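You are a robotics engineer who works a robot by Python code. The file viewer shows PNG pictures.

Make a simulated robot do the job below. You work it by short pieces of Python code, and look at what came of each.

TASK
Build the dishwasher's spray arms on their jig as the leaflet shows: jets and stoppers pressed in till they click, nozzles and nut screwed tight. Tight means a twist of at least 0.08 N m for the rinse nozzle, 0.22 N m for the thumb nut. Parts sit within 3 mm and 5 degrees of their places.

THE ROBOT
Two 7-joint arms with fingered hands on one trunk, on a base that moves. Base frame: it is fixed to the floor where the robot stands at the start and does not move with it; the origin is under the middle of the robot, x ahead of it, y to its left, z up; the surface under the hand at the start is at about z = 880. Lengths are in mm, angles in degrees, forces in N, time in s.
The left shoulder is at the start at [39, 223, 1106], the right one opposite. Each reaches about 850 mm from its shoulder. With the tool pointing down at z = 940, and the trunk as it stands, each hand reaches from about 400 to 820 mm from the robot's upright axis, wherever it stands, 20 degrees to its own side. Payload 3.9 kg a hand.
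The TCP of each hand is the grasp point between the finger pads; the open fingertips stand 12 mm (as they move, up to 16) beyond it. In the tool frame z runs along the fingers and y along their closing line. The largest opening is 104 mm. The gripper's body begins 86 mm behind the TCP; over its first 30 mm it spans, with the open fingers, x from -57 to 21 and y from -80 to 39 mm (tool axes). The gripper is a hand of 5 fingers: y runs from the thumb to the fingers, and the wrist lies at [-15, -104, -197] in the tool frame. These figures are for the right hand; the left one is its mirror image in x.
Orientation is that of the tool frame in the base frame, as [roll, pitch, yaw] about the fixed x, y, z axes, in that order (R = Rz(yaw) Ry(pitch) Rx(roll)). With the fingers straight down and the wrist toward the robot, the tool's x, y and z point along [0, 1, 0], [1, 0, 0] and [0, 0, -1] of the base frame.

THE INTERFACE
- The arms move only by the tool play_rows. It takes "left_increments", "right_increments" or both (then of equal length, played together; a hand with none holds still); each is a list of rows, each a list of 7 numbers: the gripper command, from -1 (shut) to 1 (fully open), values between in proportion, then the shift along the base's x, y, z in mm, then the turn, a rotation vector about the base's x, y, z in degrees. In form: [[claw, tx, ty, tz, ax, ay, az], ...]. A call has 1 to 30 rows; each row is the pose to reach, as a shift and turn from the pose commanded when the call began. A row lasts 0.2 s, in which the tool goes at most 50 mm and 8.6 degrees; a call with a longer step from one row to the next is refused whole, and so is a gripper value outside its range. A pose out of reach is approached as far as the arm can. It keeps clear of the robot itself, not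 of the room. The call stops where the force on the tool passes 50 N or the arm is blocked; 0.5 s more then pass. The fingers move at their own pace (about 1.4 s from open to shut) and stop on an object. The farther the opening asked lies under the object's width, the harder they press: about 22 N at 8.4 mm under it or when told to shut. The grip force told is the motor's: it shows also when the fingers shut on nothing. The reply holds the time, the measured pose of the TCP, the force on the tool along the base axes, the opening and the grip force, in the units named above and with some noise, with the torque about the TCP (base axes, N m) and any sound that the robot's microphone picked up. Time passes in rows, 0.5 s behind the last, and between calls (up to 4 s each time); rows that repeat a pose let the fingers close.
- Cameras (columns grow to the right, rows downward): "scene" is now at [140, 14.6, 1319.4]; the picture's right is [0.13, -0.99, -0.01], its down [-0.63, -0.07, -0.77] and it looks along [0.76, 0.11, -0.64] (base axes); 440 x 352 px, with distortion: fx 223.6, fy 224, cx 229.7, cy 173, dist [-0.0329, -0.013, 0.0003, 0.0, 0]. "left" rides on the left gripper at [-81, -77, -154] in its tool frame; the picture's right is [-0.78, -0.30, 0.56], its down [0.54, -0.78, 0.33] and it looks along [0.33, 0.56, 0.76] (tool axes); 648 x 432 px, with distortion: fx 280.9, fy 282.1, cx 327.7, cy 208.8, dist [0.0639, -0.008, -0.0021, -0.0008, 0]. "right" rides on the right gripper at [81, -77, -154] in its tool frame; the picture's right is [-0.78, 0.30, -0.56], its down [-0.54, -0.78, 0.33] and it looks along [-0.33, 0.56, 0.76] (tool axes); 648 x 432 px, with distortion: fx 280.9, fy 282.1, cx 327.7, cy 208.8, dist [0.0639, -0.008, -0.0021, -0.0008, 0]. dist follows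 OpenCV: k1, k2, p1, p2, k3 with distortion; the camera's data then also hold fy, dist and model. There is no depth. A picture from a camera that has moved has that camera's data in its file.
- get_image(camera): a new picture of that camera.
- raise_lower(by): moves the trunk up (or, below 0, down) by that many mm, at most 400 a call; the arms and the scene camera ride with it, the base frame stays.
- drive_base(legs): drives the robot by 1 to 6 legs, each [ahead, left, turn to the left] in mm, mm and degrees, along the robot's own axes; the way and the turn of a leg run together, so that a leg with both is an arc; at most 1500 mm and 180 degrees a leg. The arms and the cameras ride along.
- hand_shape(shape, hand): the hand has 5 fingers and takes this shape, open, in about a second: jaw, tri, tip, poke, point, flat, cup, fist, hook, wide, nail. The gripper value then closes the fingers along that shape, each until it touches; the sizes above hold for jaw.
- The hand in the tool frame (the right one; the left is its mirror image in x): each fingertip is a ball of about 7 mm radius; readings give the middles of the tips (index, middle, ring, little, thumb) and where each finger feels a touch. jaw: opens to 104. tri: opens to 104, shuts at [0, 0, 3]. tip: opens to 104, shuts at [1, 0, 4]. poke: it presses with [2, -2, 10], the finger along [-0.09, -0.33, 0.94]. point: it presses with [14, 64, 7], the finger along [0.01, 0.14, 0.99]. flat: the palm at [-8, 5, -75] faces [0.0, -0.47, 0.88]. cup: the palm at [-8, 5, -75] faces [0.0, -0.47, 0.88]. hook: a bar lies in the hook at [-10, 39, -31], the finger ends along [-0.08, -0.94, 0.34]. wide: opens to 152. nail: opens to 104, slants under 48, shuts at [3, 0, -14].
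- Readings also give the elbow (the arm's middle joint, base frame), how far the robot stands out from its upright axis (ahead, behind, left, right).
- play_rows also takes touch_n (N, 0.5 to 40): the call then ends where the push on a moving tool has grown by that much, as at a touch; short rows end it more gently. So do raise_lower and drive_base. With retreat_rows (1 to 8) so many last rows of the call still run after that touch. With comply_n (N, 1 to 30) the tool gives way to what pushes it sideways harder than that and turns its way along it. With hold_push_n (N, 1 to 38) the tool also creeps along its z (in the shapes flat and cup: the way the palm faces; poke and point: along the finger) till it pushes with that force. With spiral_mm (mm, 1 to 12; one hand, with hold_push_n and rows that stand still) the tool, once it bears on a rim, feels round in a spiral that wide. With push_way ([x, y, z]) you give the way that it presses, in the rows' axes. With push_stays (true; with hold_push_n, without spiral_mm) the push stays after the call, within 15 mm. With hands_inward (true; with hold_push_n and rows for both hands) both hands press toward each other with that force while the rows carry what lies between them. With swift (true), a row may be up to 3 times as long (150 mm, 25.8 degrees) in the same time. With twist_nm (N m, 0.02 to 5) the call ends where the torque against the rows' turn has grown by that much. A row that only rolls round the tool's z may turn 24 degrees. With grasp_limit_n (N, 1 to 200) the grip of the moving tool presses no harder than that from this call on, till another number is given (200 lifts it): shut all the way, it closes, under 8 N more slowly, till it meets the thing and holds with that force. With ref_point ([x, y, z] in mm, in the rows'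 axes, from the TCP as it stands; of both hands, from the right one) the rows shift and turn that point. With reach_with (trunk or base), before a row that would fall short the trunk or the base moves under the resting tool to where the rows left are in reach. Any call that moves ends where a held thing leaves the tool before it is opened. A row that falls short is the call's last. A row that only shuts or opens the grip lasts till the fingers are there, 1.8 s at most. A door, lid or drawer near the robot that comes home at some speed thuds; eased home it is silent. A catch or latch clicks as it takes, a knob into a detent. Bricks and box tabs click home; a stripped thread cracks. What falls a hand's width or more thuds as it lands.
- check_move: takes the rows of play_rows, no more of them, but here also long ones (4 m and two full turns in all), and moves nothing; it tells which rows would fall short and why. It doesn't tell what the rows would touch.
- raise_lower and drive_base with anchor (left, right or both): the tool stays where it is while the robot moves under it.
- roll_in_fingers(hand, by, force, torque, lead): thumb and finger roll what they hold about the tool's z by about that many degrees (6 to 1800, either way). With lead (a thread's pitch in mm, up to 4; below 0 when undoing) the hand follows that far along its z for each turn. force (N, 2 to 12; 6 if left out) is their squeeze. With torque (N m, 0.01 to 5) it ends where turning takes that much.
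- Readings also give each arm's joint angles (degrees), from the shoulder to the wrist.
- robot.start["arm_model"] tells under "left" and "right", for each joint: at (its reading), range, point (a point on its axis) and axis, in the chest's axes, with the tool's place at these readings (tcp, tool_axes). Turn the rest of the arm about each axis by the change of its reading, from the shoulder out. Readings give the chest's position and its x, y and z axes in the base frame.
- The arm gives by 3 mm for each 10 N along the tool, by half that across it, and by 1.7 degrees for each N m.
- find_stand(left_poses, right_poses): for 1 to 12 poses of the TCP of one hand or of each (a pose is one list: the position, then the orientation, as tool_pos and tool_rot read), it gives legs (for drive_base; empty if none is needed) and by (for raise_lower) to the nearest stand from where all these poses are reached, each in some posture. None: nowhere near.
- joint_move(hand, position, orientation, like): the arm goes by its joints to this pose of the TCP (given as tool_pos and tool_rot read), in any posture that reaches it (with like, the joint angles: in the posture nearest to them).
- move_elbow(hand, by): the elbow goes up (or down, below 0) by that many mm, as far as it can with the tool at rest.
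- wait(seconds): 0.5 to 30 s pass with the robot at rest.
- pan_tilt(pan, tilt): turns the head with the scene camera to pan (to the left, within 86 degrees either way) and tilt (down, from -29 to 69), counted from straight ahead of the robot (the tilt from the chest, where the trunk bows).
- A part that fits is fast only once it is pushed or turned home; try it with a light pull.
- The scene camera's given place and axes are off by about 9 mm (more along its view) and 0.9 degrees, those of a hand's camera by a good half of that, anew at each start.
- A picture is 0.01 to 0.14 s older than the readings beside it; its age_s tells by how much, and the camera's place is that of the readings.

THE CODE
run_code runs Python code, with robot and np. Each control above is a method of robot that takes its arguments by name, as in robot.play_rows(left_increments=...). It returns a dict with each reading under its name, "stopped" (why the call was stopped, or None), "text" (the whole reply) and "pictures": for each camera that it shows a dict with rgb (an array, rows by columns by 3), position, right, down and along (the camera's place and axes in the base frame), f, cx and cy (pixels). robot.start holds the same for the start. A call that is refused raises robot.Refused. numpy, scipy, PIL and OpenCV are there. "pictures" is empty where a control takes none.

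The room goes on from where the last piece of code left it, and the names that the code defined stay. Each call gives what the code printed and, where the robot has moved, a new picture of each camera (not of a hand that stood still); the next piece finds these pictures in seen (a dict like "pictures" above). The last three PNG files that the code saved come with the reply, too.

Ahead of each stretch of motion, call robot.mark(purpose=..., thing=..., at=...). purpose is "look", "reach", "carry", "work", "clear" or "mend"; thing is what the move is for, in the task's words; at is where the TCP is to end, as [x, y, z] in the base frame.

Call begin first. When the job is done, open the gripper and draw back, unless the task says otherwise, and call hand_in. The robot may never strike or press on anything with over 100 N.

Request:
begin()

```text
The code runs in /workdir/runs/start0.
time: 0.0
left_tool_pos: [377.2, 333.6, 1272.2]
left_tool_rot: [-179.9, 0.1, 90.1]
left_wrist_force: [-0.8, -0.4, -0.3]
left_ft_torque: [0.0, 0.01, 0.03]
left_finger_gap: 103.7
left_gripper_force: 0.1
left_shape: jaw
left_fingertips: [[-5.9, 57.8, 3.0], [10.8, 58.8, 4.3], [27.3, 60.1, -0.1], [43.1, 56.4, -19.1], [0.2, -58.9, 1.6]]
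left_joint angles: [6.5, 126.5, 42.4, 96.3, 118.4, -87.0, 29.2]
left_elbow: [50.8, 477.1, 1312.2]
right_tool_pos: [436.1, -10.4, 1177.5]
right_tool_rot: [-179.9, 0.0, 90.0]
right_wrist_force: [0.0, 0.2, 0.3]
right_ft_torque: [0.03, -0.01, 0.03]
right_finger_gap: 103.7
right_gripper_force: 0.1
right_shape: jaw
right_fingertips: [[6.2, 57.8, 2.6], [-10.6, 58.8, 4.4], [-28.7, 58.5, 0.4], [-43.0, 56.0, -18.8], [-0.1, -59.1, 1.8]]
right_joint angles: [127.8, 19.3, -76.7, 98.1, -93.0, 102.1, -102.1]
right_elbow: [303.8, -314.8, 1279.8]
trunk travel left (down, up): [-225.0, 166.0]
robot x, y, heading: [-0.3, 0.3, 0.1]
stands out: [512.0, 405.0, 559.0, 376.0]
chest position: [-0.2, 1.0, 1109.5]
chest axes: [[0.9949, -0.0001, -0.1007], [0.0, 1.0, -0.0014], [0.1007, 0.0014, 0.9949]]
head pan, tilt: [7.4, 34.0]
at 0 s; pictures: scene, right, left
```

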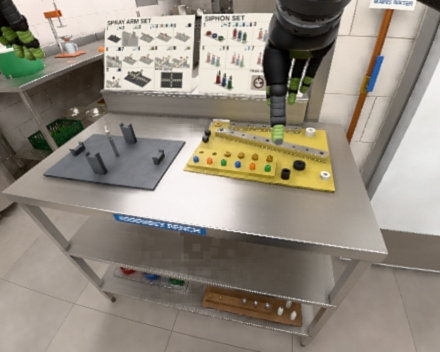

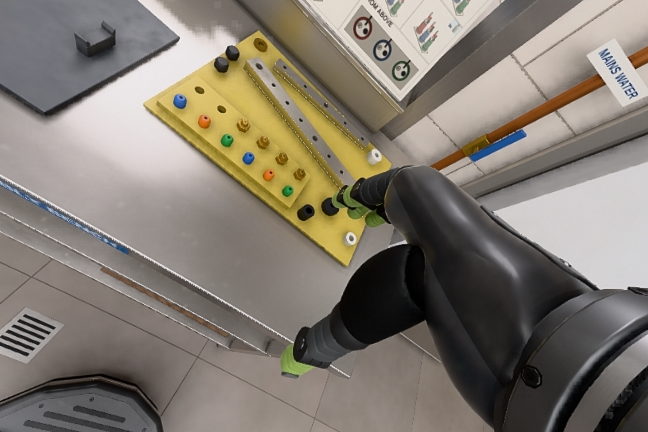

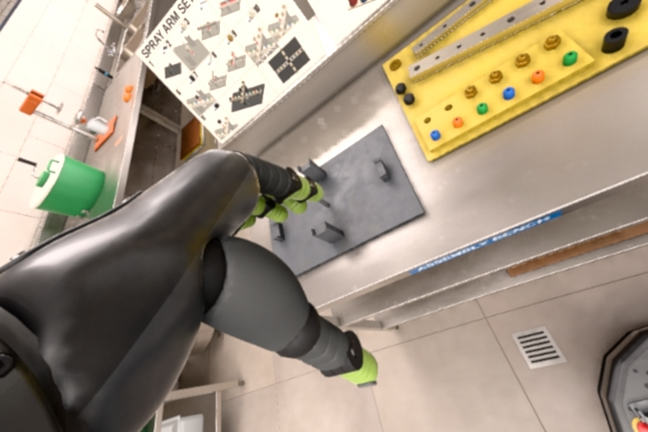

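```python
import cv2, json
from PIL import Image
print(robot.start.keys())
P=robot.start['pictures']
for k,v in P.items():
    print(k,{a:(b if a!='rgb' else b.shape) for a,b in v.items()})
print(robot.start['arm_model'])
def crop(p,box,s,name):
    im=Image.fromarray(p['rgb'] if isinstance(p,dict) else p).crop(box)
    im=im.resize((im.width*s,im.height*s),Image.LANCZOS); im.save(name)
crop(P['scene'],(30,0,350,200),4,'a.png')
crop(P['left'],(130,0,360,160),6,'b.png')
crop(P['right'],(130,10,420,280),4,'c.png')
```

```text
dict_keys(['stopped', 'text', 'time', 'left_tool_pos', 'left_tool_rot', 'left_wrist_force', 'left_ft_torque', 'left_finger_gap', 'left_gripper_force', 'left_shape', 'left_fingertips', 'left_joint angles', 'left_elbow', 'right_tool_pos', 'right_tool_rot', 'right_wrist_force', 'right_ft_torque', 'right_finger_gap', 'right_gripper_force', 'right_shape', 'right_fingertips', 'right_joint angles', 'right_elbow', 'trunk travel left (down, up)', 'robot x, y, heading', 'stands out', 'chest position', 'chest axes', 'head pan, tilt', 'pictures', 'arm_model'])
scene {'position': array([ 140. ,   14.6, 1319.4]), 'right': array([ 0.1281, -0.9917, -0.0116]), 'down': array([-0.6348, -0.073 , -0.7692]), 'along': array([ 0.7619,  0.1059, -0.6389]), 'f': 223.6, 'cx': 229.7, 'cy': 173.0, 'fy': 224.0, 'dist': array([-0.0329, -0.013 ,  0.0003,  0.    ,  0.    ]), 'model': 'radial', 'age_s': 0.044, 'rgb': (352, 440, 3)}
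right {'position': array([ 358.7,   69.9, 1332.9]), 'right': array([ 0.296 , -0.7751,  0.5582]), 'down': array([-0.7766, -0.5356, -0.3318]), 'along': array([ 0.5561, -0.3353, -0.7605]), 'f': 280.9, 'cx': 327.7, 'cy': 208.8, 'fy': 282.1, 'dist': array([ 0.0639, -0.008 , -0.0021, -0.0008,  0.    ]), 'model': 'radial', 'age_s': 0.03, 'rgb': (432, 648, 3)}
left {'position': array([ 301.5,  252.7, 1427.5]), 'right': array([-0.296 , -0.777 , -0.5555]), 'down': array([-0.777 ,  0.5341, -0.3332]), 'along': array([ 0.5556,  0.333 , -0.7618]), 'f': 280.9, 'cx': 327.7, 'cy': 208.8, 'fy': 282.1, 'dist': array([ 0.0639, -0.008 , -0.0021, -0.0008,  0.    ]), 'model': 'radial', 'age_s': 0.054, 'rgb': (432, 648, 3)}
{'left': {'at': [6.46, 126.47, 42.4, 96.28, 118.44, -86.99, 29.22], 'range': [[-66.0, 170.0], [-23.0, 147.0], [-147.0, 147.0], [2.0, 144.0], [-164.0, 164.0], [-115.0, 115.0], [-172.0, 172.0]], 'point': [[39.3, 152.0, 0.8], [39.3, 221.5, 0.9], [32.7, 300.5, 59.0], [30.7, 476.7, 207.1], [96.2, 444.7, 273.8], [235.2, 344.5, 387.6], [272.5, 344.6, 347.2]], 'axis': [[0.0001, -1.0, -0.0014], [0.9936, 0.0, 0.1131], [0.0673, -0.8034, -0.5916], [0.7371, 0.4397, -0.5132], [-0.6758, 0.487, -0.5533], [-0.3569, -0.873, -0.3325], [-0.6796, -0.0015, 0.7336]], 'slides': [False, False, False, False, False, False, False], 'tcp': [359.0, 329.8, 201.9], 'tool_axes': [[-0.0013, 1.0, 0.0009], [0.9949, 0.0012, 0.1013], [0.1012, 0.001, -0.9949]]}, 'right': {'at': [127.82, 19.27, -76.71, 98.06, -93.0, 102.13, -102.07], 'range': [[-66.0, 170.0], [-23.0, 147.0], [-147.0, 147.0], [2.0, 144.0], [-164.0, 164.0], [-115.0, 115.0], [-172.0, 172.0]], 'point': [[39.3, -155.1, 0.4], [39.3, -224.6, 0.3], [112.6, -257.1, 57.1], [285.8, -314.6, 197.5], [301.5, -226.1, 238.5], [302.9, -29.6, 299.2], [340.3, -29.5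, 258.8]], 'axis': [[0.0001, -1.0, -0.0014], [0.6137, 0.0012, -0.7896], [0.7454, -0.3308, 0.5788], [-0.6571, -0.218, 0.7216], [0.0069, 0.9555, 0.295], [-0.7184, 0.2099, -0.6632], [0.6786, 0.0019, -0.7345]], 'slides': [False, False, False, False, False, False, False], 'tcp': [426.6, -14.2, 113.4], 'tool_axes': [[-0.0007, 1.0, 0.0019], [0.995, 0.0005, 0.0999], [0.0999, 0.002, -0.995]]}}
at 0 s; pictures: a.png, b.png, c.png
```

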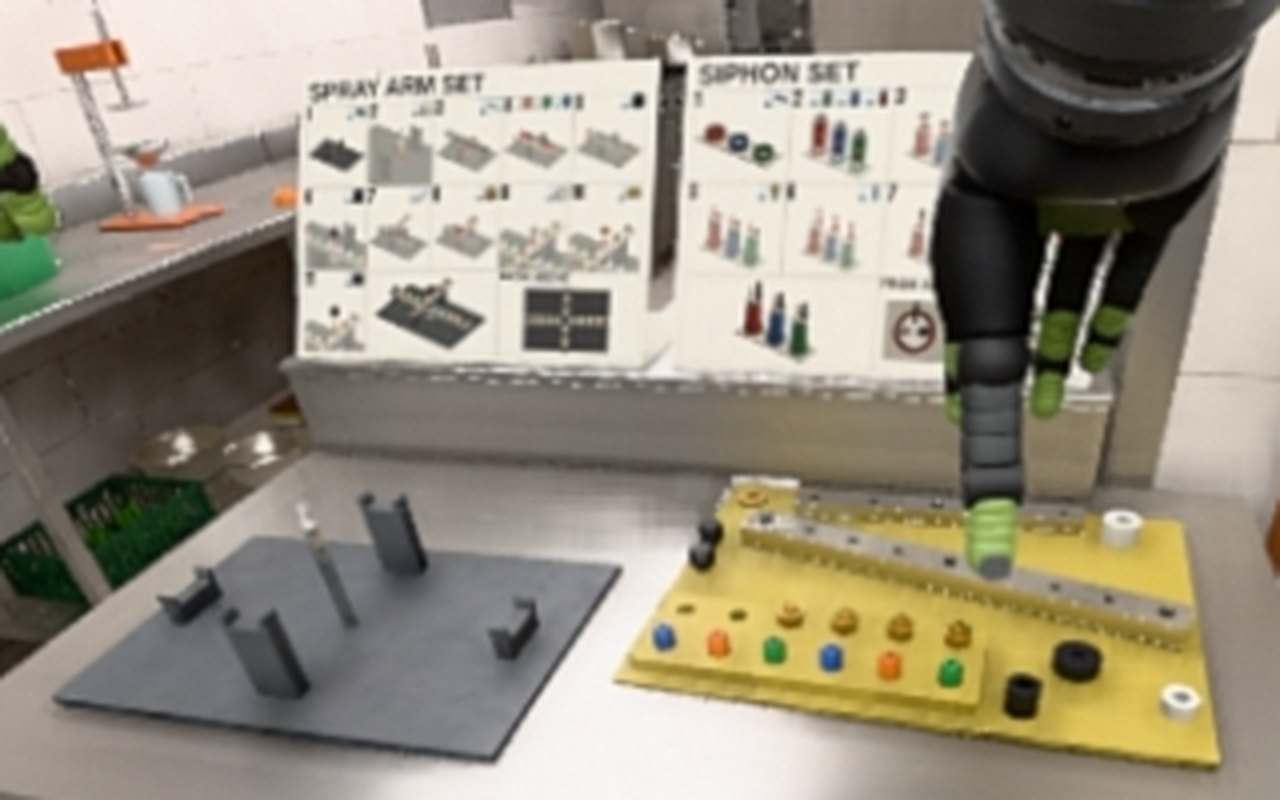

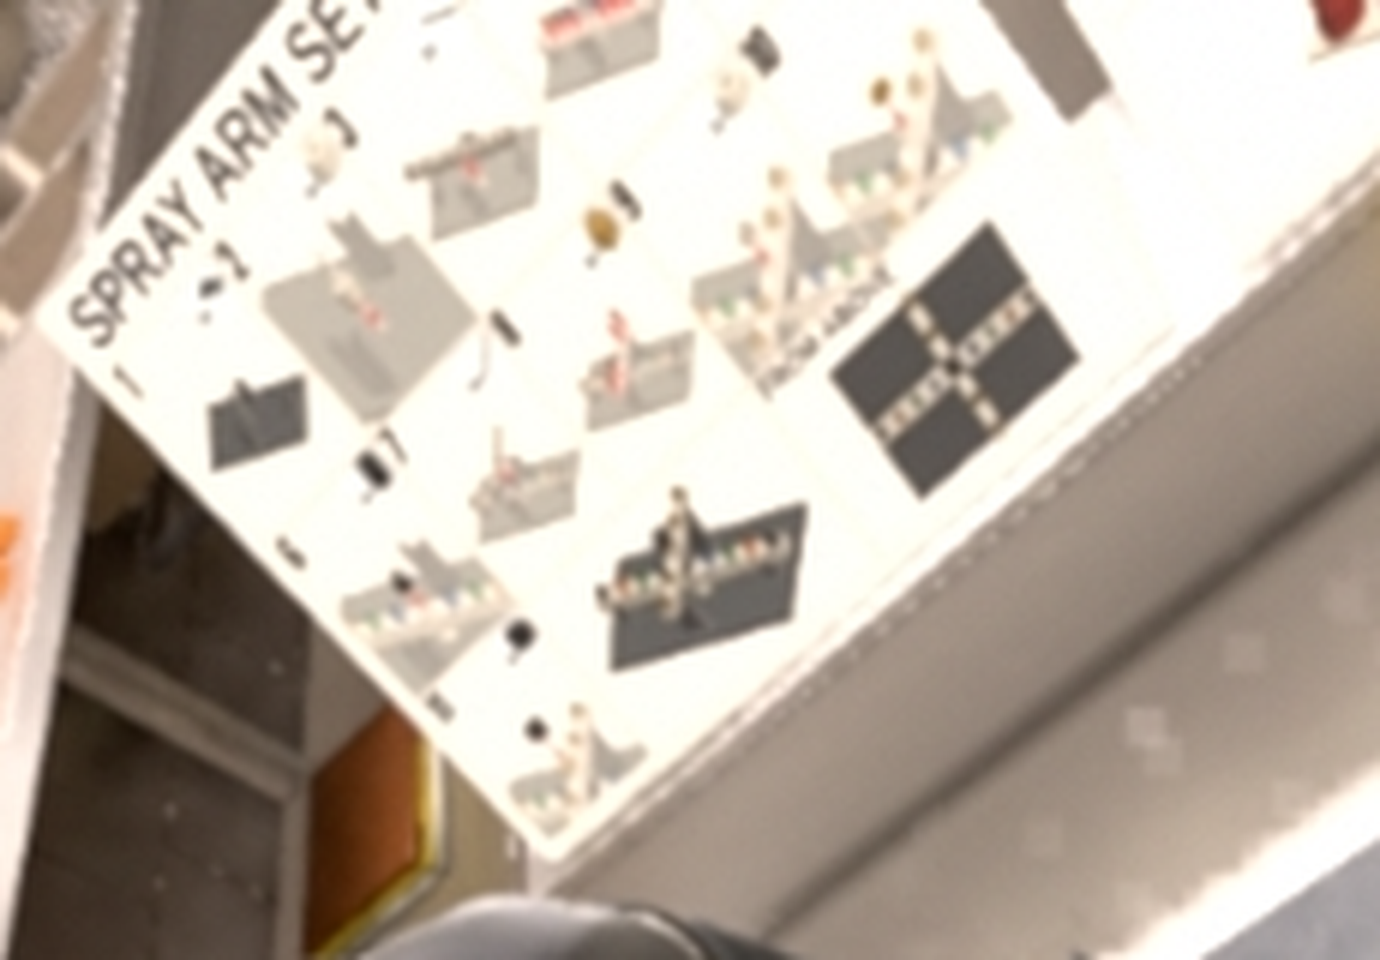

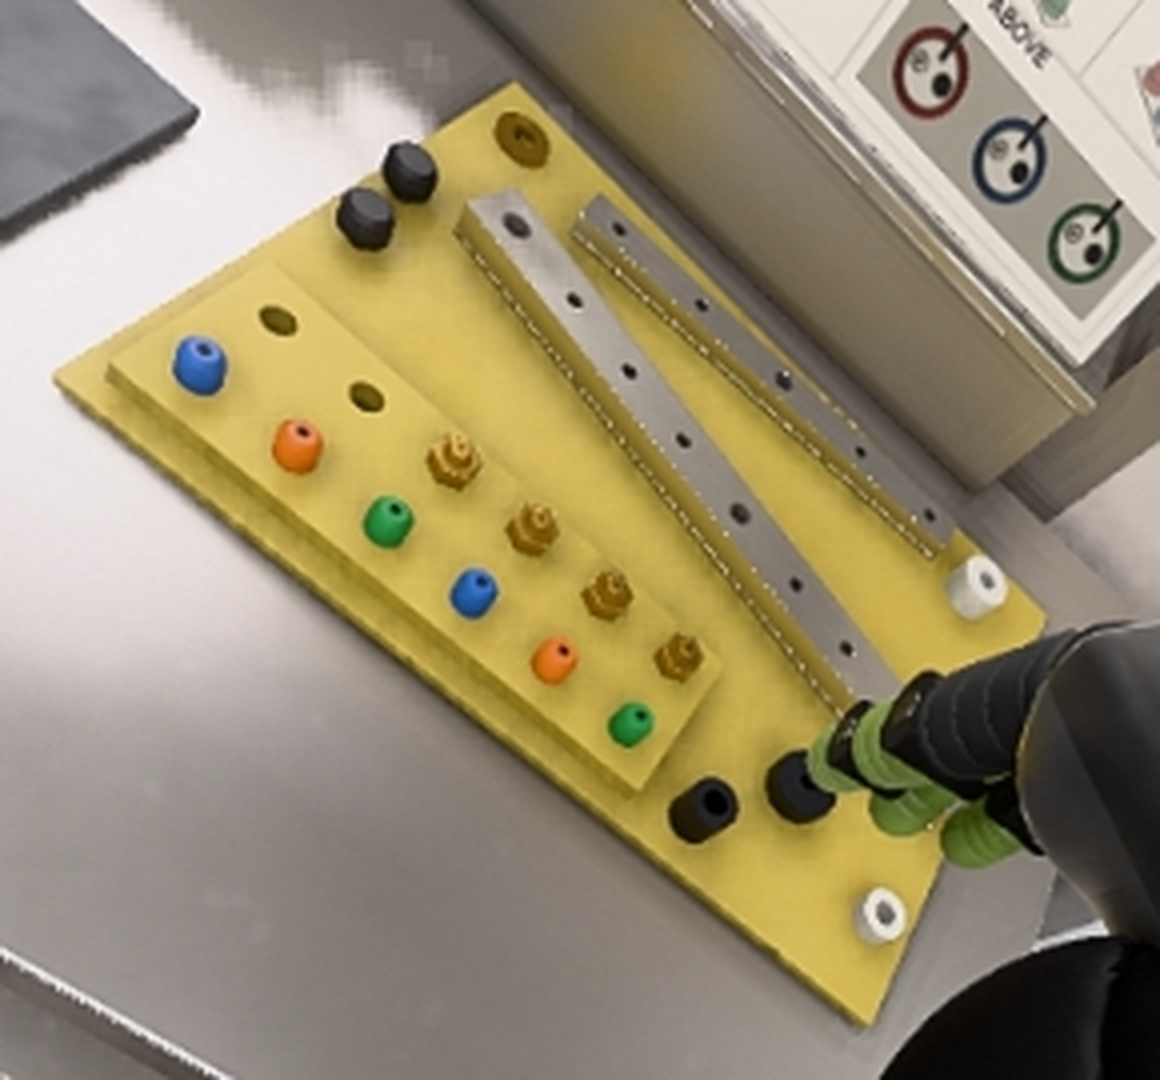

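```python
from scipy.spatial.transform import Rotation as Rot
np.set_printoptions(precision=2,suppress=True,linewidth=160)
def Kof(p): return np.array([[p['f'],0,p['cx']],[0,p.get('fy',p['f']),p['cy']],[0,0,1.]])
def Rc(p): return np.array([p['right'],p['down'],p['along']]).T
def ray(p,u,v):
    n=cv2.undistortPoints(np.array([[[u,v]]],float),Kof(p),np.array(p['dist'],float))[0,0]
    d=Rc(p)@np.array([n[0],n[1],1]); return np.array(p['position'],float),d/np.linalg.norm(d)
def atz(p,u,v,z):
    o,d=ray(p,u,v); return o+d*(z-o[2])/d[2]
def proj(p,X):
    X=np.atleast_2d(np.array(X,float)); Xc=(X-p['position'])@Rc(p)
    uv,_=cv2.projectPoints(Xc,np.zeros(3),np.zeros(3),Kof(p),np.array(p['dist'],float)); return uv[:,0]
def tri(obs):
    A=np.zeros((3,3));b=np.zeros(3);rs=[]
    for p,u,v in obs:
        o,d=ray(p,u,v);M=np.eye(3)-np.outer(d,d);A+=M;b+=M@o;rs.append((o,M))
    X=np.linalg.solve(A,b); return X,[round(float(np.linalg.norm(M@(X-o))),2) for o,M in rs]
S0,L0,R0=P['scene'],P['left'],P['right']
def s(u,v): return (S0,30+u/4-.5,v/4-.5)
def l(u,v): return (L0,130+u/6-.5,v/6-.5)
def r(u,v): return (R0,130+u/4-.5,10+v/4-.5)
print('leaf TL',tri([s(302,72),l(35,320)]))
print('leaf BL',tri([s(298,358),l(550,860)]))
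print('from above TL',tri([s(526,288),l(832,375)]))
print('from above BR',tri([s(608,353),l(1078,358)]))
print('tray FL',tri([s(615,682),r(55,378),(L0,428,161)]))
print('tray FR',tri([s(1220,765),r(866,1025)]))
print('jig BR',tri([s(622,567),r(198,112),(L0,383,126)]))
print('jig FR',tri([s(495,757),(L0,425,212),(R0,44,113)]))
print('blue',tri([s(665,628),r(204,350),(L0,435,133)]))
print('white1',tri([s(1122,518),r(987,580)]))
print('white2',tri([s(1182,697),r(884,914)]))
```

```text
leaf TL (array([1202.83,  691.36, 1251.47]), [4.41, 4.41])
leaf BL (array([1088.5 ,  723.93,  978.69]), [5.24, 5.24])
from above TL (array([1071.5 ,  423.78, 1062.03]), [3.05, 3.05])
from above BR (array([1040.99,  334.27, 1007.08]), [2.96, 2.96])
tray FL (array([652.75, 230.95, 883.63]), [3.16, 3.94, 3.01])
tray FR (array([ 581.74, -194.57,  913.69]), [2.44, 2.44])
jig BR (array([807.16, 268.11, 889.89]), [3.48, 4.29, 3.29])
jig FR (array([555.52, 289.43, 887.9 ]), [4.25, 4.79, 3.93])
blue (array([674.85, 192.19, 922.68]), [2.77, 3.2, 2.97])
white1 (array([ 839.  , -163.18,  951.39]), [0.55, 0.55])
white2 (array([ 627.47, -175.32,  931.31]), [1.89, 1.89])
at 0 s; pictures: none, as the robot has not moved
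```

```python
def ortho(p,x0,x1,y0,y1,z,res=1.0,name=None,grid=50):
    xs=np.arange(x1,x0,-res); ys=np.arange(y1,y0,-res)
    X,Y=np.meshgrid(xs,ys,indexing='ij')
    pts=np.stack([X,Y,np.full_like(X,z,dtype=float)],-1).reshape(-1,3)
    Xc=(pts-p['position'])@Rc(p)
    xn=Xc[:,0]/Xc[:,2]; yn=Xc[:,1]/Xc[:,2]; r2=xn*xn+yn*yn
    k1,k2,p1,p2,k3=p['dist']; f=1+k1*r2+k2*r2*r2
    u=(xn*f+2*p1*xn*yn+p2*(r2+2*xn*xn))*p['f']+p['cx']; v=(yn*f+p1*(r2+2*yn*yn)+2*p2*xn*yn)*p['fy']+p['cy']
    bad=(Xc[:,2]<=0)|(r2>2.6); u[bad]=-10
    im=cv2.remap(p['rgb'],u.reshape(X.shape).astype('f4'),v.reshape(X.shape).astype('f4'),cv2.INTER_CUBIC)
    if grid:
        for x in np.arange(np.ceil(x0/grid)*grid,x1,grid):
            i=int(round((x1-x)/res)); cv2.line(im,(0,i),(12,i),(255,0,0),1); cv2.putText(im,str(int(x)),(14,i+4),0,0.4,(255,0,0),1)
            for y in np.arange(np.ceil(y0/grid)*grid,y1,grid):
                j=int(round((y1-y)/res)); cv2.circle(im,(j,i),1,(255,0,0),-1)
        for y in np.arange(np.ceil(y0/grid)*grid,y1,grid):
            j=int(round((y1-y)/res)); cv2.line(im,(j,0),(j,12),(255,0,0),1); cv2.putText(im,str(int(y)),(j-12,24),0,0.4,(255,0,0),1)
    if name: Image.fromarray(im).save(name)
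    return im
ortho(S0,250,1150,-400,900,880,1.0,'a.png',100)
ortho(L0,250,1150,-400,900,880,1.0,'b.png',100)
ortho(R0,250,1150,-400,900,880,1.0,'c.png',100)
for z in (0,200,300): print(z,atz(R0,160,425,z),atz(R0,90,376,z),atz(R0,140,392,z),atz(L0,603,365,z))
```

```text
0 [ 174.89 -219.32    0.  ] [244.   55.1   0. ] [ 240.61 -104.98    0.  ] [176.71 147.98   0.  ]
200 [ 202.47 -175.92  200.  ] [261.21  57.32 200.  ] [258.33 -78.74 200.  ] [194.19 162.65 200.  ]
300 [ 216.26 -154.22  300.  ] [269.82  58.43 300.  ] [267.19 -65.62 300.  ] [202.93 169.99 300.  ]
at 0 s; pictures: a.png, b.png, c.png
```

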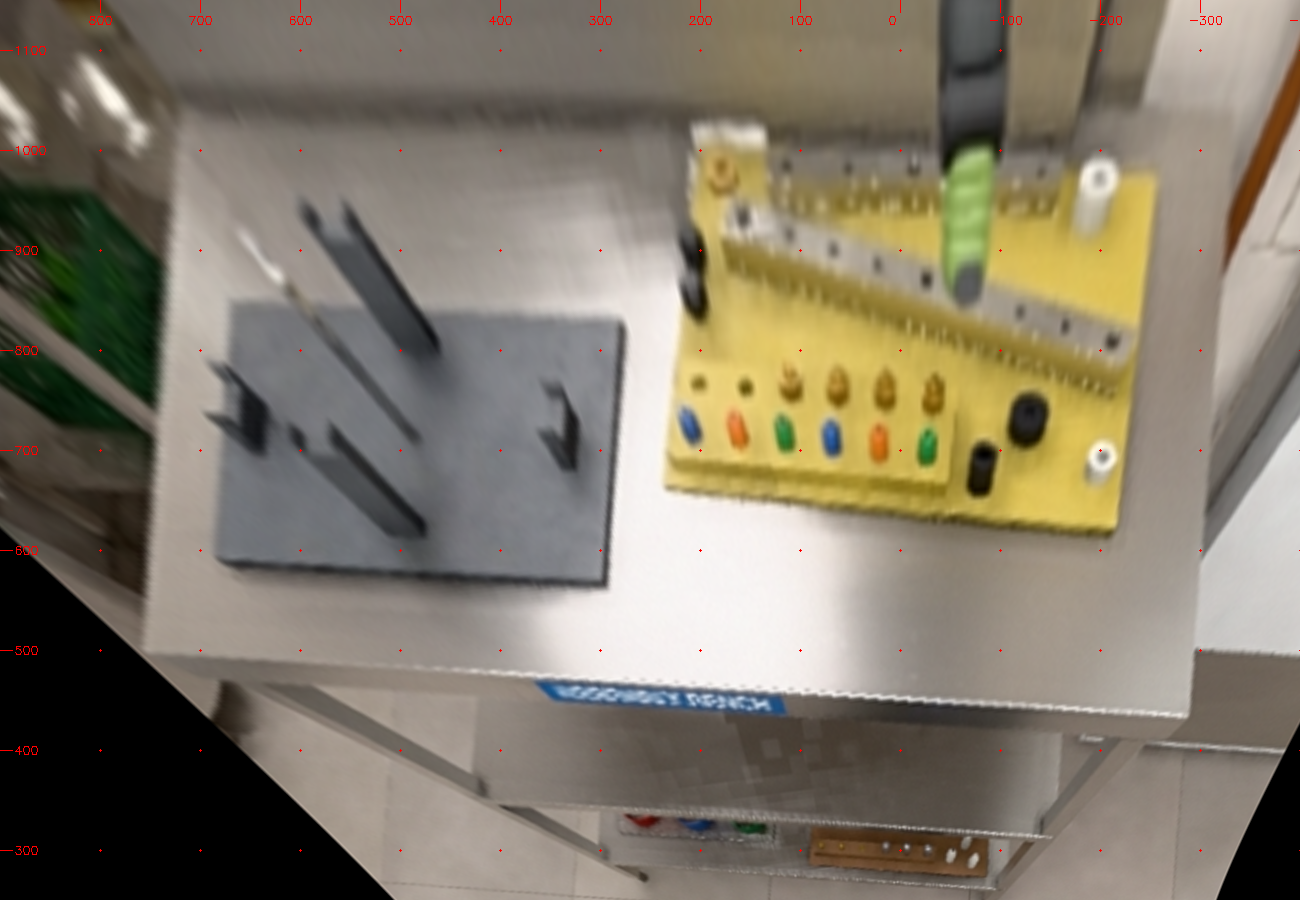

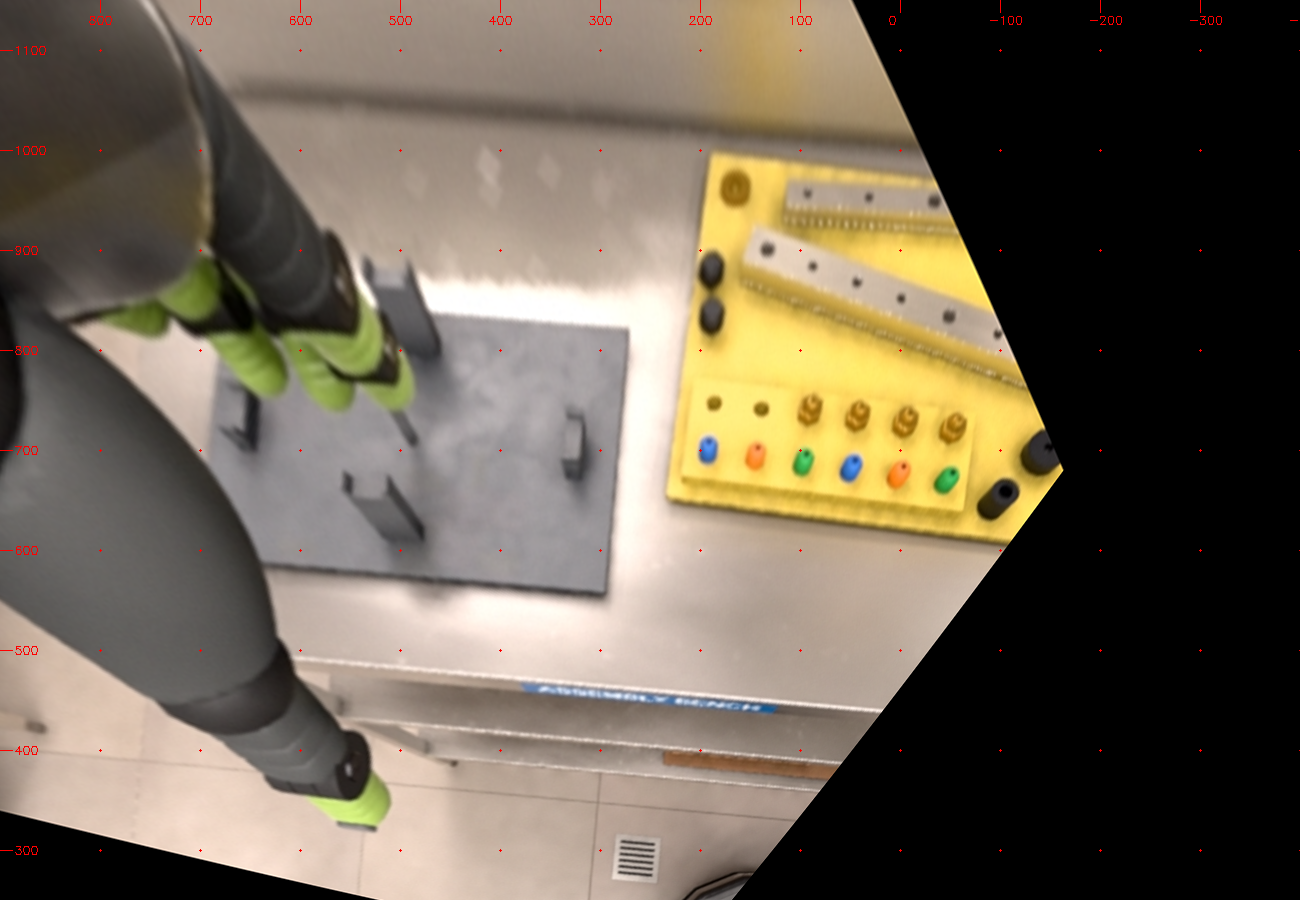

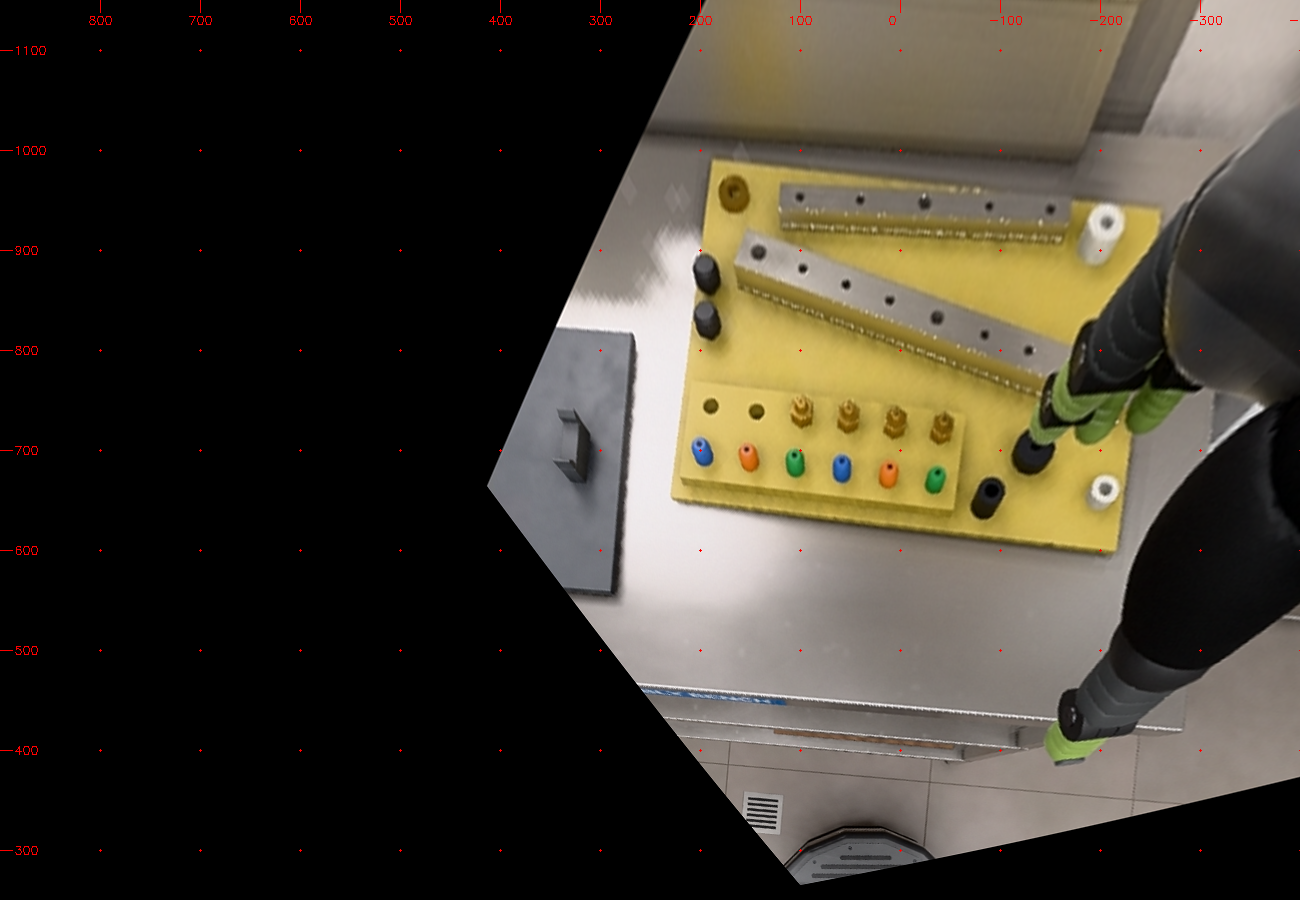

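```python
def pz(x,y,z,a=0): return [x,y,z,180,0,90+a]
sets={
'jig+rack':[pz(720,650,960,30),pz(700,320,960,10),pz(810,475,1000,20),pz(600,490,1000,20),pz(660,-40,915,-20),pz(720,-45,915,-20),pz(690,190,915,0),pz(705,485,1060,20)],
'all':[pz(720,650,960,30),pz(810,475,1000,20),pz(660,-40,915,-20),pz(890,-200,900,-30),pz(650,-200,900,-30),pz(960,165,890,0),pz(930,-25,900,-5),pz(820,-35,900,-18)],
'far':[pz(705,485,1060,20),pz(890,-200,900,-30),pz(650,-200,900,-30),pz(960,165,890,0),pz(930,-25,900,-5),pz(820,-35,900,-18)],
}
for k,v in sets.items():
    try: 
        o=robot.find_stand(right_poses=v); print(k,o['text'])
    except Exception as e: print(k,e)
```

```text
jig+rack legs: [[150.0, 450.0, 0.0], [0.0, 0.0, 15.0]]
by: -100.0
all legs: [[150.0, 225.0, 0.0], [0.0, 0.0, 60.0]]
by: 0.0
far legs: [[150.0, 150.0, 0.0], [0.0, 0.0, 60.0]]
by: 0.0
at 0 s; pictures: scene
```

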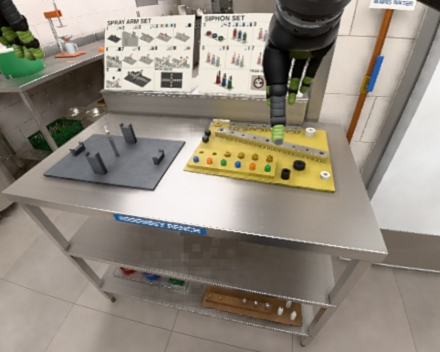

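```python
from scipy.optimize import least_squares
AM=robot.start['arm_model']
def fk(q,side='right'):
    m=AM[side]; R=np.eye(3); t=np.zeros(3); pts=[]
    for i in range(7):
        a=np.array(m['axis'][i]); a=a/np.linalg.norm(a); p=np.array(m['point'][i])
        pts.append(R@p+t)
        Ri=Rot.from_rotvec(a*np.radians(q[i]-m['at'][i])).as_matrix()
        t=t+R@(p-Ri@p); R=R@Ri
    return R@np.array(m['tcp'])+t, R@np.array(m['tool_axes']).T, pts
def RM(rpy): return Rot.from_euler('xyz',rpy,degrees=True).as_matrix()
def chest_at(bx,by,h,z=1109.5):
    return np.array([bx,by,z]), RM([0,0,h])@np.array(robot.start['chest axes']).T
def ik(pos,R,ch,q0,side='right'):
    c,Rch=ch; p=Rch.T@(np.array(pos)-c); Rt=Rch.T@R
    rg=np.array(AM[side]['range'])
    def f(q):
        t,Rr,_=fk(q,side)
        return np.r_[t-p,Rot.from_matrix(Rr@Rt.T).as_rotvec()*300,(q-q0)*0.01]
    o=least_squares(f,np.clip(q0,rg[:,0]+3.1,rg[:,1]-3.1),bounds=(rg[:,0]+3,rg[:,1]-3),max_nfev=60)
    t,Rr,pts=fk(o.x,side)
    return o.x,np.linalg.norm(o.fun[:6]),Rch@pts[3]+c
q0=np.array(robot.start['right_joint angles'])
T={'jigL':(720,650,960),'jigR':(700,320,960),'nozF':(810,475,1000),'nozN':(600,490,1000),'top':(705,485,1080),'jetR':(660,-40,915),'jetL':(690,190,915),'bush1':(890,-200,900),'bush2':(650,-200,900),'washer':(960,165,890),'short':(930,-25,900),'long':(820,-35,900)}
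for st in [(150,300,30),(150,270,40),(150,240,50)]:
    ch=chest_at(*st); sh=ch[1]@np.array([39.3,-224.6,.3])+ch[0]; print(st,sh)
    for k,v in T.items():
        az=np.degrees(np.arctan2(v[1]-sh[1],v[0]-sh[0]))
        out=[]
        for a in (-30,0,30,60):
            q,e,el=ik(v,RM([180,0,90+a]),ch,q0); out.append(f'{a}:{e:4.0f} elz{el[2]:5.0f} j4 {q[3]:3.0f}')
        print(f'  {k:7s} az{az:4.0f} d{np.hypot(v[0]-sh[0],v[1]-sh[1]):4.0f}',' | '.join(out))
```

```text
(150, 300, 30) [ 296.19  125.05 1106.16]
  jigL    az  51 d 675 -30:  21 elz 1134 j4  20 | 0:   0 elz 1151 j4  41 | 30:   0 elz 1147 j4  56 | 60:   0 elz 1125 j4  55
  jigR    az  26 d 448 -30:   0 elz 1158 j4 111 | 0:   0 elz 1147 j4 119 | 30:   0 elz 1133 j4 120 | 60:   0 elz 1120 j4 113
  nozF    az  34 d 622 -30:   0 elz 1177 j4  55 | 0:   0 elz 1172 j4  71 | 30:   0 elz 1155 j4  75 | 60:  16 elz 1159 j4  73
  nozN    az  50 d 475 -30:   0 elz 1220 j4  93 | 0:   0 elz 1196 j4 106 | 30:   0 elz 1178 j4 113 | 60:   0 elz 1152 j4 112
  top     az  41 d 545 -30:   0 elz 1236 j4  72 | 0:   0 elz 1221 j4  85 | 30:   0 elz 1200 j4  91 | 60:   0 elz 1169 j4  87
  jetR    az -24 d 400 -30:   0 elz 1074 j4 132 | 0:   0 elz 1053 j4 127 | 30:  41 elz 1238 j4 125 | 60:   0 elz 1326 j4 105
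  jetL    az   9 d 399 -30:   0 elz 1123 j4 128 | 0:   0 elz 1114 j4 132 | 30:   0 elz 1106 j4 128 | 60:  32 elz 1114 j4 124
  bush1   az -29 d 677 -30:   0 elz 1107 j4  57 | 0:  46 elz 1133 j4  65 | 30: 145 elz 1207 j4  83 | 60:  55 elz 1130 j4  17
  bush2   az -43 d 480 -30:   0 elz 1048 j4 113 | 0:  20 elz 1175 j4 108 | 30:   0 elz 1296 j4  90 | 60:   0 elz 1268 j4  74
  washer  az   3 d 665 -30:   0 elz 1113 j4  58 | 0:   0 elz 1106 j4  62 | 30:  32 elz 1128 j4  66 | 60: 133 elz 1177 j4  83
  short   az -13 d 651 -30:   0 elz 1113 j4  67 | 0:   0 elz 1108 j4  64 | 30:  85 elz 1139 j4  78 | 60: 192 elz 1132 j4  88
  long    az -17 d 548 -30:   0 elz 1103 j4  98 | 0:   0 elz 1097 j4  95 | 30:  57 elz 1185 j4  98 | 60:   0 elz 1246 j4  66
(150, 270, 40) [ 324.35  123.1  1106.16]
  jigL    az  53 d 659 -30:   8 elz 1132 j4   7 | 0:   0 elz 1154 j4  48 | 30:   0 elz 1149 j4  62 | 60:   0 elz 1128 j4  62
  jigR    az  28 d 424 -30:   0 elz 1162 j4 116 | 0:   0 elz 1140 j4 124 | 30:   0 elz 1128 j4 125 | 60:   0 elz 1120 j4 119
  nozF    az  36 d 600 -30:   0 elz 1176 j4  63 | 0:   0 elz 1170 j4  77 | 30:   0 elz 1154 j4  82 | 60:   0 elz 1146 j4  76
  nozN    az  53 d 459 -30:   0 elz 1229 j4  96 | 0:   0 elz 1193 j4 108 | 30:   0 elz 1175 j4 116 | 60:   0 elz 1152 j4 116
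  top     az  44 d 525 -30:   0 elz 1249 j4  77 | 0:   0 elz 1216 j4  90 | 30:   0 elz 1195 j4  95 | 60:   0 elz 1168 j4  93
  jetR    az -26 d 373 -30:   0 elz 1054 j4 137 | 0:   0 elz 1021 j4 132 | 30:  40 elz 1261 j4 130 | 60:   0 elz 1334 j4 110
  jetL    az  10 d 372 -30:   0 elz 1115 j4 133 | 0:   0 elz 1104 j4 138 | 30:   0 elz 1092 j4 134 | 60:  19 elz 1208 j4 128
  bush1   az -30 d 651 -30:   0 elz 1090 j4  67 | 0:  37 elz 1137 j4  71 | 30: 137 elz 1218 j4  88 | 60:  34 elz 1109 j4  10
  bush2   az -45 d 459 -30:   1 elz 1344 j4 117 | 0:  25 elz 1215 j4 110 | 30:   0 elz 1300 j4  94 | 60:   0 elz 1280 j4  80
  washer  az   4 d 637 -30:   0 elz 1115 j4  68 | 0:   0 elz 1110 j4  72 | 30:  18 elz 1129 j4  71 | 60: 123 elz 1152 j4  86
  short   az -14 d 623 -30:   0 elz 1107 j4  77 | 0:   0 elz 1102 j4  74 | 30:  75 elz 1168 j4  84 | 60:   0 elz 1167 j4  31
  long    az -18 d 520 -30:   0 elz 1089 j4 105 | 0:   0 elz 1076 j4 102 | 30:  51 elz 1191 j4 103 | 60:   0 elz 1265 j4  75
(150, 240, 50) [ 347.21  125.6  1106.16]
  jigL    az  55 d 643 -30:   0 elz 1138 j4  17 | 0:   0 elz 1155 j4  55 | 30:   0 elz 1148 j4  68 | 60:   0 elz 1129 j4  68
  jigR    az  29 d 403 -30:   0 elz 1173 j4 120 | 0:   0 elz 1131 j4 129 | 30:   0 elz 1117 j4 130 | 60:   0 elz 1109 j4 124
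  nozF    az  37 d 580 -30:   0 elz 1173 j4  69 | 0:   0 elz 1165 j4  83 | 30:   0 elz 1150 j4  88 | 60:   0 elz 1131 j4  82
  nozN    az  55 d 443 -30:   0 elz 1236 j4  99 | 0:   0 elz 1187 j4 111 | 30:   0 elz 1171 j4 119 | 60:   0 elz 1150 j4 119
  top     az  45 d 507 -30:   0 elz 1260 j4  81 | 0:   0 elz 1209 j4  94 | 30:   0 elz 1188 j4 100 | 60:   0 elz 1165 j4  97
  jetR    az -28 d 354 -30:   5 elz 1068 j4 141 | 0:  32 elz  902 j4 132 | 30:  56 elz 1168 j4 128 | 60: 168 elz  957 j4 137
  jetL    az  11 d 349 -30:   0 elz 1107 j4 138 | 0:   5 elz 1119 j4 141 | 30:   0 elz 1073 j4 139 | 60:  14 elz 1211 j4 132
  bush1   az -31 d 633 -30:   0 elz 1070 j4  73 | 0:  33 elz 1139 j4  75 | 30: 134 elz 1228 j4  91 | 60:  21 elz 1102 j4   7
  bush2   az -47 d 445 -30:  48 elz  895 j4 111 | 0:  87 elz 1020 j4 105 | 30:   0 elz 1313 j4  97 | 60: 280 elz  984 j4 131
  washer  az   4 d 614 -30:   0 elz 1112 j4  76 | 0:   0 elz 1108 j4  80 | 30:   8 elz 1117 j4  75 | 60: 111 elz 1212 j4  92
  short   az -14 d 602 -30:   0 elz 1093 j4  83 | 0:   0 elz 1081 j4  81 | 30:  69 elz 1172 j4  88 | 60:   0 elz 1197 j4  45
  long    az -19 d 499 -30:   0 elz 1074 j4 110 | 0:   0 elz 1052 j4 107 | 30:  48 elz 1198 j4 107 | 60:   0 elz 1276 j4  81
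at 0 s; pictures: none, as the robot has not moved
```

```python
for st in [(150,300,30),(155,290,35),(150,340,30),(150,270,40)]:
    ch=chest_at(*st)
    q=q0.copy()
    for a in (0,30,60,75,85):
        q,e,el=ik((705,485,1000),RM([180,0,90+a]),ch,q); print(st,a,q,round(e,1),el)
    q,e,el=ik((705,485,1080),RM([180,0,90+85]),ch,q); print(st,a,q,round(e,1),el)
# hand camera in tool frame (nominal)
Rt=RM(robot.start['right_tool_rot']); CAM_R=Rt.T@Rc(R0); CAM_T=Rt.T@(R0['position']-np.array(robot.start['right_tool_pos']))
print(CAM_R,CAM_T)
# leaflet corners again with more points
for nm,ob in {'S of title':[s(318,90),l(95,325)],'num1':[s(309,113),l(127,380)],'num6':[s(308,198),l(290,553)],'nut11':[s(335,313),l(537,730)],'washer':[s(604,232),l(881,91)],'faTR':[s(610,291),l(990,222)],'faBL':[s(523,349),l(922,497)]}.items(): print(nm,tri(ob))
```

```text
(150, 300, 30) 0 [ 110.54   25.19  -94.12   91.42 -113.52   95.11  -86.37] 0.0 [ 612.57  167.55 1182.58]
(150, 300, 30) 30 [ 108.83   34.1   -91.49   96.79 -111.8    77.9  -114.71] 0.0 [ 618.18  118.01 1169.54]
(150, 300, 30) 60 [ 113.39   38.77  -98.86   93.29  -92.75   58.02 -151.79] 0.0 [ 612.92   88.83 1184.34]
(150, 300, 30) 75 [ 105.11   39.81  -87.56   91.8   -89.98   61.44 -169.  ] 15.0 [ 619.27   87.11 1149.99]
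(150, 300, 30) 85 [ 108.05   40.49  -92.03   96.84  -89.99   57.44 -169.  ] 54.8 [ 616.92   82.14 1161.26]
(150, 300, 30) 85 [ 105.58   37.52  -74.51   92.56  -89.99   73.35 -169.  ] 62.1 [ 619.28   98.8  1157.77]
(155, 290, 35) 0 [ 110.87   30.39  -94.24   95.44 -113.47   97.66  -83.45] 0.0 [ 632.88  169.12 1181.02]
(155, 290, 35) 30 [ 109.42   39.49  -91.81  100.95 -112.47   80.18 -111.65] 0.0 [ 638.05  118.53 1168.24]
(155, 290, 35) 60 [ 105.11   45.    -86.59   97.88 -100.34   66.63 -148.88] 0.0 [ 639.17   89.27 1147.28]
(155, 290, 35) 75 [ 104.5    45.61  -86.21   94.19  -89.99   63.03 -169.  ] 4.1 [ 639.11   86.04 1144.45]
(155, 290, 35) 85 [ 107.39   46.1   -90.48   98.98  -89.99   59.54 -169.  ] 44.2 [ 637.2    82.17 1154.69]
(155, 290, 35) 85 [ 104.43   42.51  -72.17   94.4   -89.99   75.81 -169.  ] 50.6 [ 640.05  102.3  1150.54]
(150, 340, 30) 0 [ 110.78   32.17  -93.53   98.92 -113.7    95.97  -86.18] 0.0 [ 616.1   167.87 1179.59]
(150, 340, 30) 30 [ 108.93   41.05  -90.83  103.13 -111.56   78.34 -115.57] 0.0 [ 615.71  118.48 1165.18]
(150, 340, 30) 60 [ 104.17   45.86  -85.18   98.86  -97.91   66.01 -154.09] 0.0 [ 614.32   93.25 1143.28]
(150, 340, 30) 75 [ 104.95   46.37  -86.7    97.81  -89.99   62.31 -169.  ] 18.9 [ 613.34   90.24 1145.71]
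(150, 340, 30) 85 [ 108.51   46.55  -91.8   102.36  -89.99   58.4  -169.  ] 58.9 [ 610.95   88.01 1158.46]
(150, 340, 30) 85 [ 102.95   42.61  -69.77   97.54  -89.99   76.92 -169.  ] 65.1 [ 617.53  110.39 1144.81]
(150, 270, 40) 0 [ 110.98   34.15  -94.65   95.75 -113.77   98.96  -82.47] 0.0 [ 640.98  170.23 1178.72]
(150, 270, 40) 30 [ 109.83   43.33  -92.41  101.51 -112.99   81.4  -110.42] 0.0 [ 646.95  119.3  1166.62]
(150, 270, 40) 60 [ 105.92   49.11  -87.58   98.76 -101.12   67.13 -147.11] 0.0 [ 648.14   88.57 1147.49]
(150, 270, 40) 75 [ 103.23   49.68  -84.28   94.33  -91.16   64.61 -168.64] 0.0 [ 648.99   86.21 1137.66]
(150, 270, 40) 85 [ 107.73   50.23  -90.79   98.89  -89.99   60.2  -169.  ] 39.1 [ 646.63   81.51 1152.54]
(150, 270, 40) 85 [ 104.83   46.55  -72.61   94.27  -89.99   76.22 -169.  ] 45.3 [ 649.01  102.13 1149.75]
[[-0.78 -0.54 -0.34]
 [ 0.3  -0.78  0.56]
 [-0.56  0.33  0.76]] [  80.3   -77.67 -155.26]
S of title (array([1200.62,  675.91, 1234.8 ]), [5.42, 5.42])
num1 (array([1187.93,  684.28, 1216.06]), [7.43, 7.43])
num6 (array([1160.92,  696.71, 1135.83]), [7.47, 7.47])
nut11 (array([1104.87,  670.49, 1024.99]), [5.03, 5.03])
washer (array([1086.33,  335.58, 1115.04]), [5.04, 5.04])
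faTR (array([1062.24,  330.29, 1063.22]), [3.29, 3.29])
faBL (array([1044.85,  427.45, 1008.26]), [3.74, 3.74])
at 0 s; pictures: none, as the robot has not moved
```

```python
qf=np.array([110,25,-94,91,66,-95,94.])
for st in [(150,300,30)]:
    ch=chest_at(*st)
    for k,v,aa in [('top',(705,485,1000),(-30,-5,30,60,85)),('top',(705,485,1090),(-5,85)),('jigL',T['jigL'],(-5,30,60,85)),('jigR',T['jigR'],(-5,30,60)),('nozF',T['nozF'],(-5,30,60,85)),('nozN',T['nozN'],(-5,30,60,85)),('jetR',T['jetR'],(-50,-30,-5)),('jetL',T['jetL'],(-30,-5,20)),('bush1',T['bush1'],(-50,-30,-15)),('bush2',T['bush2'],(-60,-45,-30)),('washer',T['washer'],(-30,-5,10)),('short',T['short'],(-3,)),('long',T['long'],(-20,))]:
        for a in aa:
            q,e,el=ik(v,RM([180,0,90+a]),ch,qf); print(k,a,q.round(0),round(e,1),el.round(0))
```

```text
top -30 [ 110.   16.  -95.   78.   70. -111.  116.] 0.0 [ 601.  222. 1182.]
top -5 [110.  24. -94.  90.  67. -98.  98.] 0.0 [ 611.  177. 1183.]
top 30 [109.  34. -91.  97.  68. -78.  65.] 0.0 [ 618.  118. 1168.]
top 60 [102.  39. -83.  93.  80. -67.  27.] 0.0 [ 621.   93. 1140.]
top 85 [ 94.  37. -71.  84.  92. -71.  -9.] 0.0 [ 624.  104. 1105.]
top -5 [ 118.   21.  -90.   83.   72. -103.   90.] 0.0 [ 597.  183. 1225.]
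top 85 [102.  33. -65.  77.  95. -82.  -9.] 0.0 [ 622.  127. 1145.]
jigL -5 [103. -11. -96.  36.  64. -86.  83.] 0.0 [ 528.  354. 1146.]
jigL 30 [103.   4. -93.  56.  67. -70.  58.] 0.0 [ 579.  288. 1145.]
jigL 60 [ 98.   8. -84.  55.  77. -61.  19.] 0.0 [ 593.  264. 1123.]
jigL 85 [ 94.   5. -71.  42.  88. -66. -21.] 0.0 [ 585.  282. 1104.]
jigR -5 [109.  53. -97. 119.  63. -96.  98.] 0.0 [ 600.   11. 1154.]
jigR 30 [108.  64. -94. 120.  66. -73.  60.] 0.0 [ 575.  -45. 1138.]
jigR 60 [102.  68. -88. 113.  85. -61.  17.] 0.0 [ 565.  -63. 1122.]
nozF -5 [109.  23. -95.  69.  65. -88.  80.] 0.0 [ 613.  181. 1173.]
nozF 30 [106.  32. -90.  75.  71. -70.  46.] 0.0 [ 621.  129. 1156.]
nozF 60 [ 99.  34. -78.  68.  85. -67.   4.] 0.0 [ 624.  122. 1126.]
nozF 85 [ 96.  29. -70.  53.  98. -75. -32.] 0.0 [ 623.  150. 1117.]
nozN -5 [ 112.   19.  -92.  104.   73. -107.  115.] 0.0 [ 603.  201. 1194.]
nozN 30 [111.  30. -90. 113.  68. -87.  83.] 0.0 [ 615.  139. 1182.]
nozN 60 [106.  38. -86. 112.  75. -71.  48.] 0.0 [ 619.   97. 1157.]
nozN 85 [ 98.  39. -76. 105.  88. -68.  13.] 0.0 [ 622.   92. 1120.]
jetR -50 [ 104.  109.  -95.  131.   53. -100.   97.] 0.0 [ 377. -193. 1092.]
jetR -30 [104. 117. -94. 132.  54. -85.  75.] 0.0 [ 335. -200. 1086.]
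jetR -5 [106. 124. -94. 129.  64. -69.  43.] 0.0 [ 297. -202. 1076.]
jetL -30 [ 106.   70. -100.  128.   59. -104.  114.] 0.0 [ 558.  -72. 1126.]
jetL -5 [ 106.   80. -100.  132.   55.  -87.   88.] 0.0 [ 523. -112. 1116.]
jetL 20 [106.  88. -99. 130.  60. -69.  58.] 0.0 [ 487. -142. 1108.]
bush1 -50 [ 103.   83. -101.   56.   61.  -67.   60.] 0.0 [ 509. -125. 1110.]
bush1 -30 [ 103.   87. -100.   57.   71.  -57.   37.] 0.0 [ 490. -140. 1107.]
bush1 -15 [103.  88. -99.  54.  84. -52.  13.] 0.0 [ 485. -143. 1106.]
bush2 -60 [101. 124. -94. 114.  51. -85.  81.] 0.0 [ 294. -203. 1089.]
bush2 -45 [102. 128. -94. 114.  54. -75.  65.] 0.0 [ 270. -201. 1086.]
bush2 -30 [103. 132. -94. 113.  61. -67.  46.] 0.0 [ 252. -199. 1078.]
washer -30 [  99.   49. -101.   58.   60.  -72.   75.] 0.0 [ 612.   35. 1115.]
washer -5 [ 98.  56. -98.  62.  66. -59.  50.] 0.0 [ 599.   -2. 1111.]
washer 10 [ 95.  58. -93.  61.  75. -53.  28.] 0.0 [ 594.  -13. 1103.]
short -3 [100.  78. -97.  65.  77. -53.  26.] 0.0 [ 530. -105. 1110.]
long -20 [104.  95. -99.  98.  58. -68.  60.] 0.0 [ 453. -163. 1102.]
at 0 s; pictures: none, as the robot has not moved
```

```python
def brief(o,keys=('time','stopped','right_tool_pos','right_tool_rot','right_wrist_force','right_ft_torque','right_finger_gap','right_gripper_force','right_joint angles','right_elbow')):
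    print(' | '.join(f"{k.replace('right_','')}={o.get(k)}" for k in keys))
robot.mark(purpose='reach',thing='spray arm jig and parts tray',at=[533,509,1177])
o=robot.drive_base(legs=[[150,300,0],[0,0,30]]); print(o['text'])
robot.mark(purpose='look',thing='leaflet and jig',at=[533,509,1177])
o=robot.pan_tilt(pan=-22,tilt=30); print(o['text']); last=o
```

```text
time: 3.9
left_tool_pos: [316.4, 781.4, 1272.3]
left_tool_rot: [-180.0, 0.1, 119.5]
left_wrist_force: [-0.2, -0.2, 0.3]
left_ft_torque: [-0.01, -0.02, 0.0]
left_finger_gap: 103.7
left_gripper_force: 0.0
left_shape: jaw
left_fingertips: [[-5.9, 57.8, 3.0], [10.8, 58.8, 4.3], [27.3, 60.1, -0.1], [43.1, 56.4, -19.1], [0.2, -58.9, 1.6]]
left_joint angles: [6.5, 126.4, 42.4, 96.3, 118.5, -87.0, 29.2]
left_elbow: [-38.4, 748.7, 1312.7]
right_tool_pos: [537.1, 510.7, 1178.0]
right_tool_rot: [-179.9, 0.1, 119.5]
right_wrist_force: [-0.4, -0.1, 0.7]
right_ft_torque: [0.04, 0.02, 0.0]
right_finger_gap: 103.6
right_gripper_force: 0.1
right_shape: jaw
right_fingertips: [[6.2, 57.8, 2.6], [-10.6, 58.8, 4.4], [-28.7, 58.5, 0.4], [-43.0, 56.0, -18.8], [-0.1, -59.1, 1.8]]
right_joint angles: [127.9, 19.3, -76.7, 98.0, -92.9, 102.2, -102.1]
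right_elbow: [570.3, 181.9, 1275.5]
trunk travel left (down, up): [-225.0, 166.0]
robot x, y, heading: [155.7, 305.0, 29.2]
stands out: [512.0, 405.0, 559.0, 376.0]
chest position: [151.4, 307.0, 1109.4]
chest axes: [[0.8661, 0.4895, -0.1008], [-0.4921, 0.8705, -0.0011], [0.0872, 0.0506, 0.9949]]
head pan, tilt: [7.4, 34.0]
time: 5.2
left_tool_pos: [316.1, 781.8, 1272.3]
left_tool_rot: [-180.0, 0.2, 119.5]
left_wrist_force: [-0.4, 0.4, 0.4]
left_ft_torque: [0.02, -0.02, -0.04]
left_finger_gap: 103.7
left_gripper_force: 0.1
left_shape: jaw
left_fingertips: [[-5.9, 57.8, 3.0], [10.8, 58.8, 4.3], [27.3, 60.1, -0.1], [43.1, 56.4, -19.1], [0.2, -58.9, 1.6]]
left_joint angles: [6.5, 126.4, 42.4, 96.3, 118.5, -87.0, 29.2]
left_elbow: [-37.8, 746.1, 1311.0]
right_tool_pos: [536.8, 511.0, 1178.1]
right_tool_rot: [-179.9, 0.1, 119.5]
right_wrist_force: [0.3, 0.6, -0.9]
right_ft_torque: [0.02, 0.01, 0.0]
right_finger_gap: 103.6
right_gripper_force: 0.1
right_shape: jaw
right_fingertips: [[6.2, 57.8, 2.6], [-10.6, 58.8, 4.4], [-28.7, 58.5, 0.4], [-43.0, 56.0, -18.8], [-0.1, -59.1, 1.8]]
right_joint angles: [127.9, 19.2, -76.7, 98.0, -93.0, 102.2, -102.1]
right_elbow: [571.7, 183.3, 1275.8]
trunk travel left (down, up): [-225.0, 166.0]
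robot x, y, heading: [155.7, 305.0, 29.2]
stands out: [512.0, 405.0, 559.0, 375.0]
chest position: [151.2, 307.2, 1109.4]
chest axes: [[0.8663, 0.4892, -0.1007], [-0.4918, 0.8707, -0.0014], [0.087, 0.0507, 0.9949]]
head pan, tilt: [-22.0, 30.0]
at 5 s; pictures: scene, right, left
```

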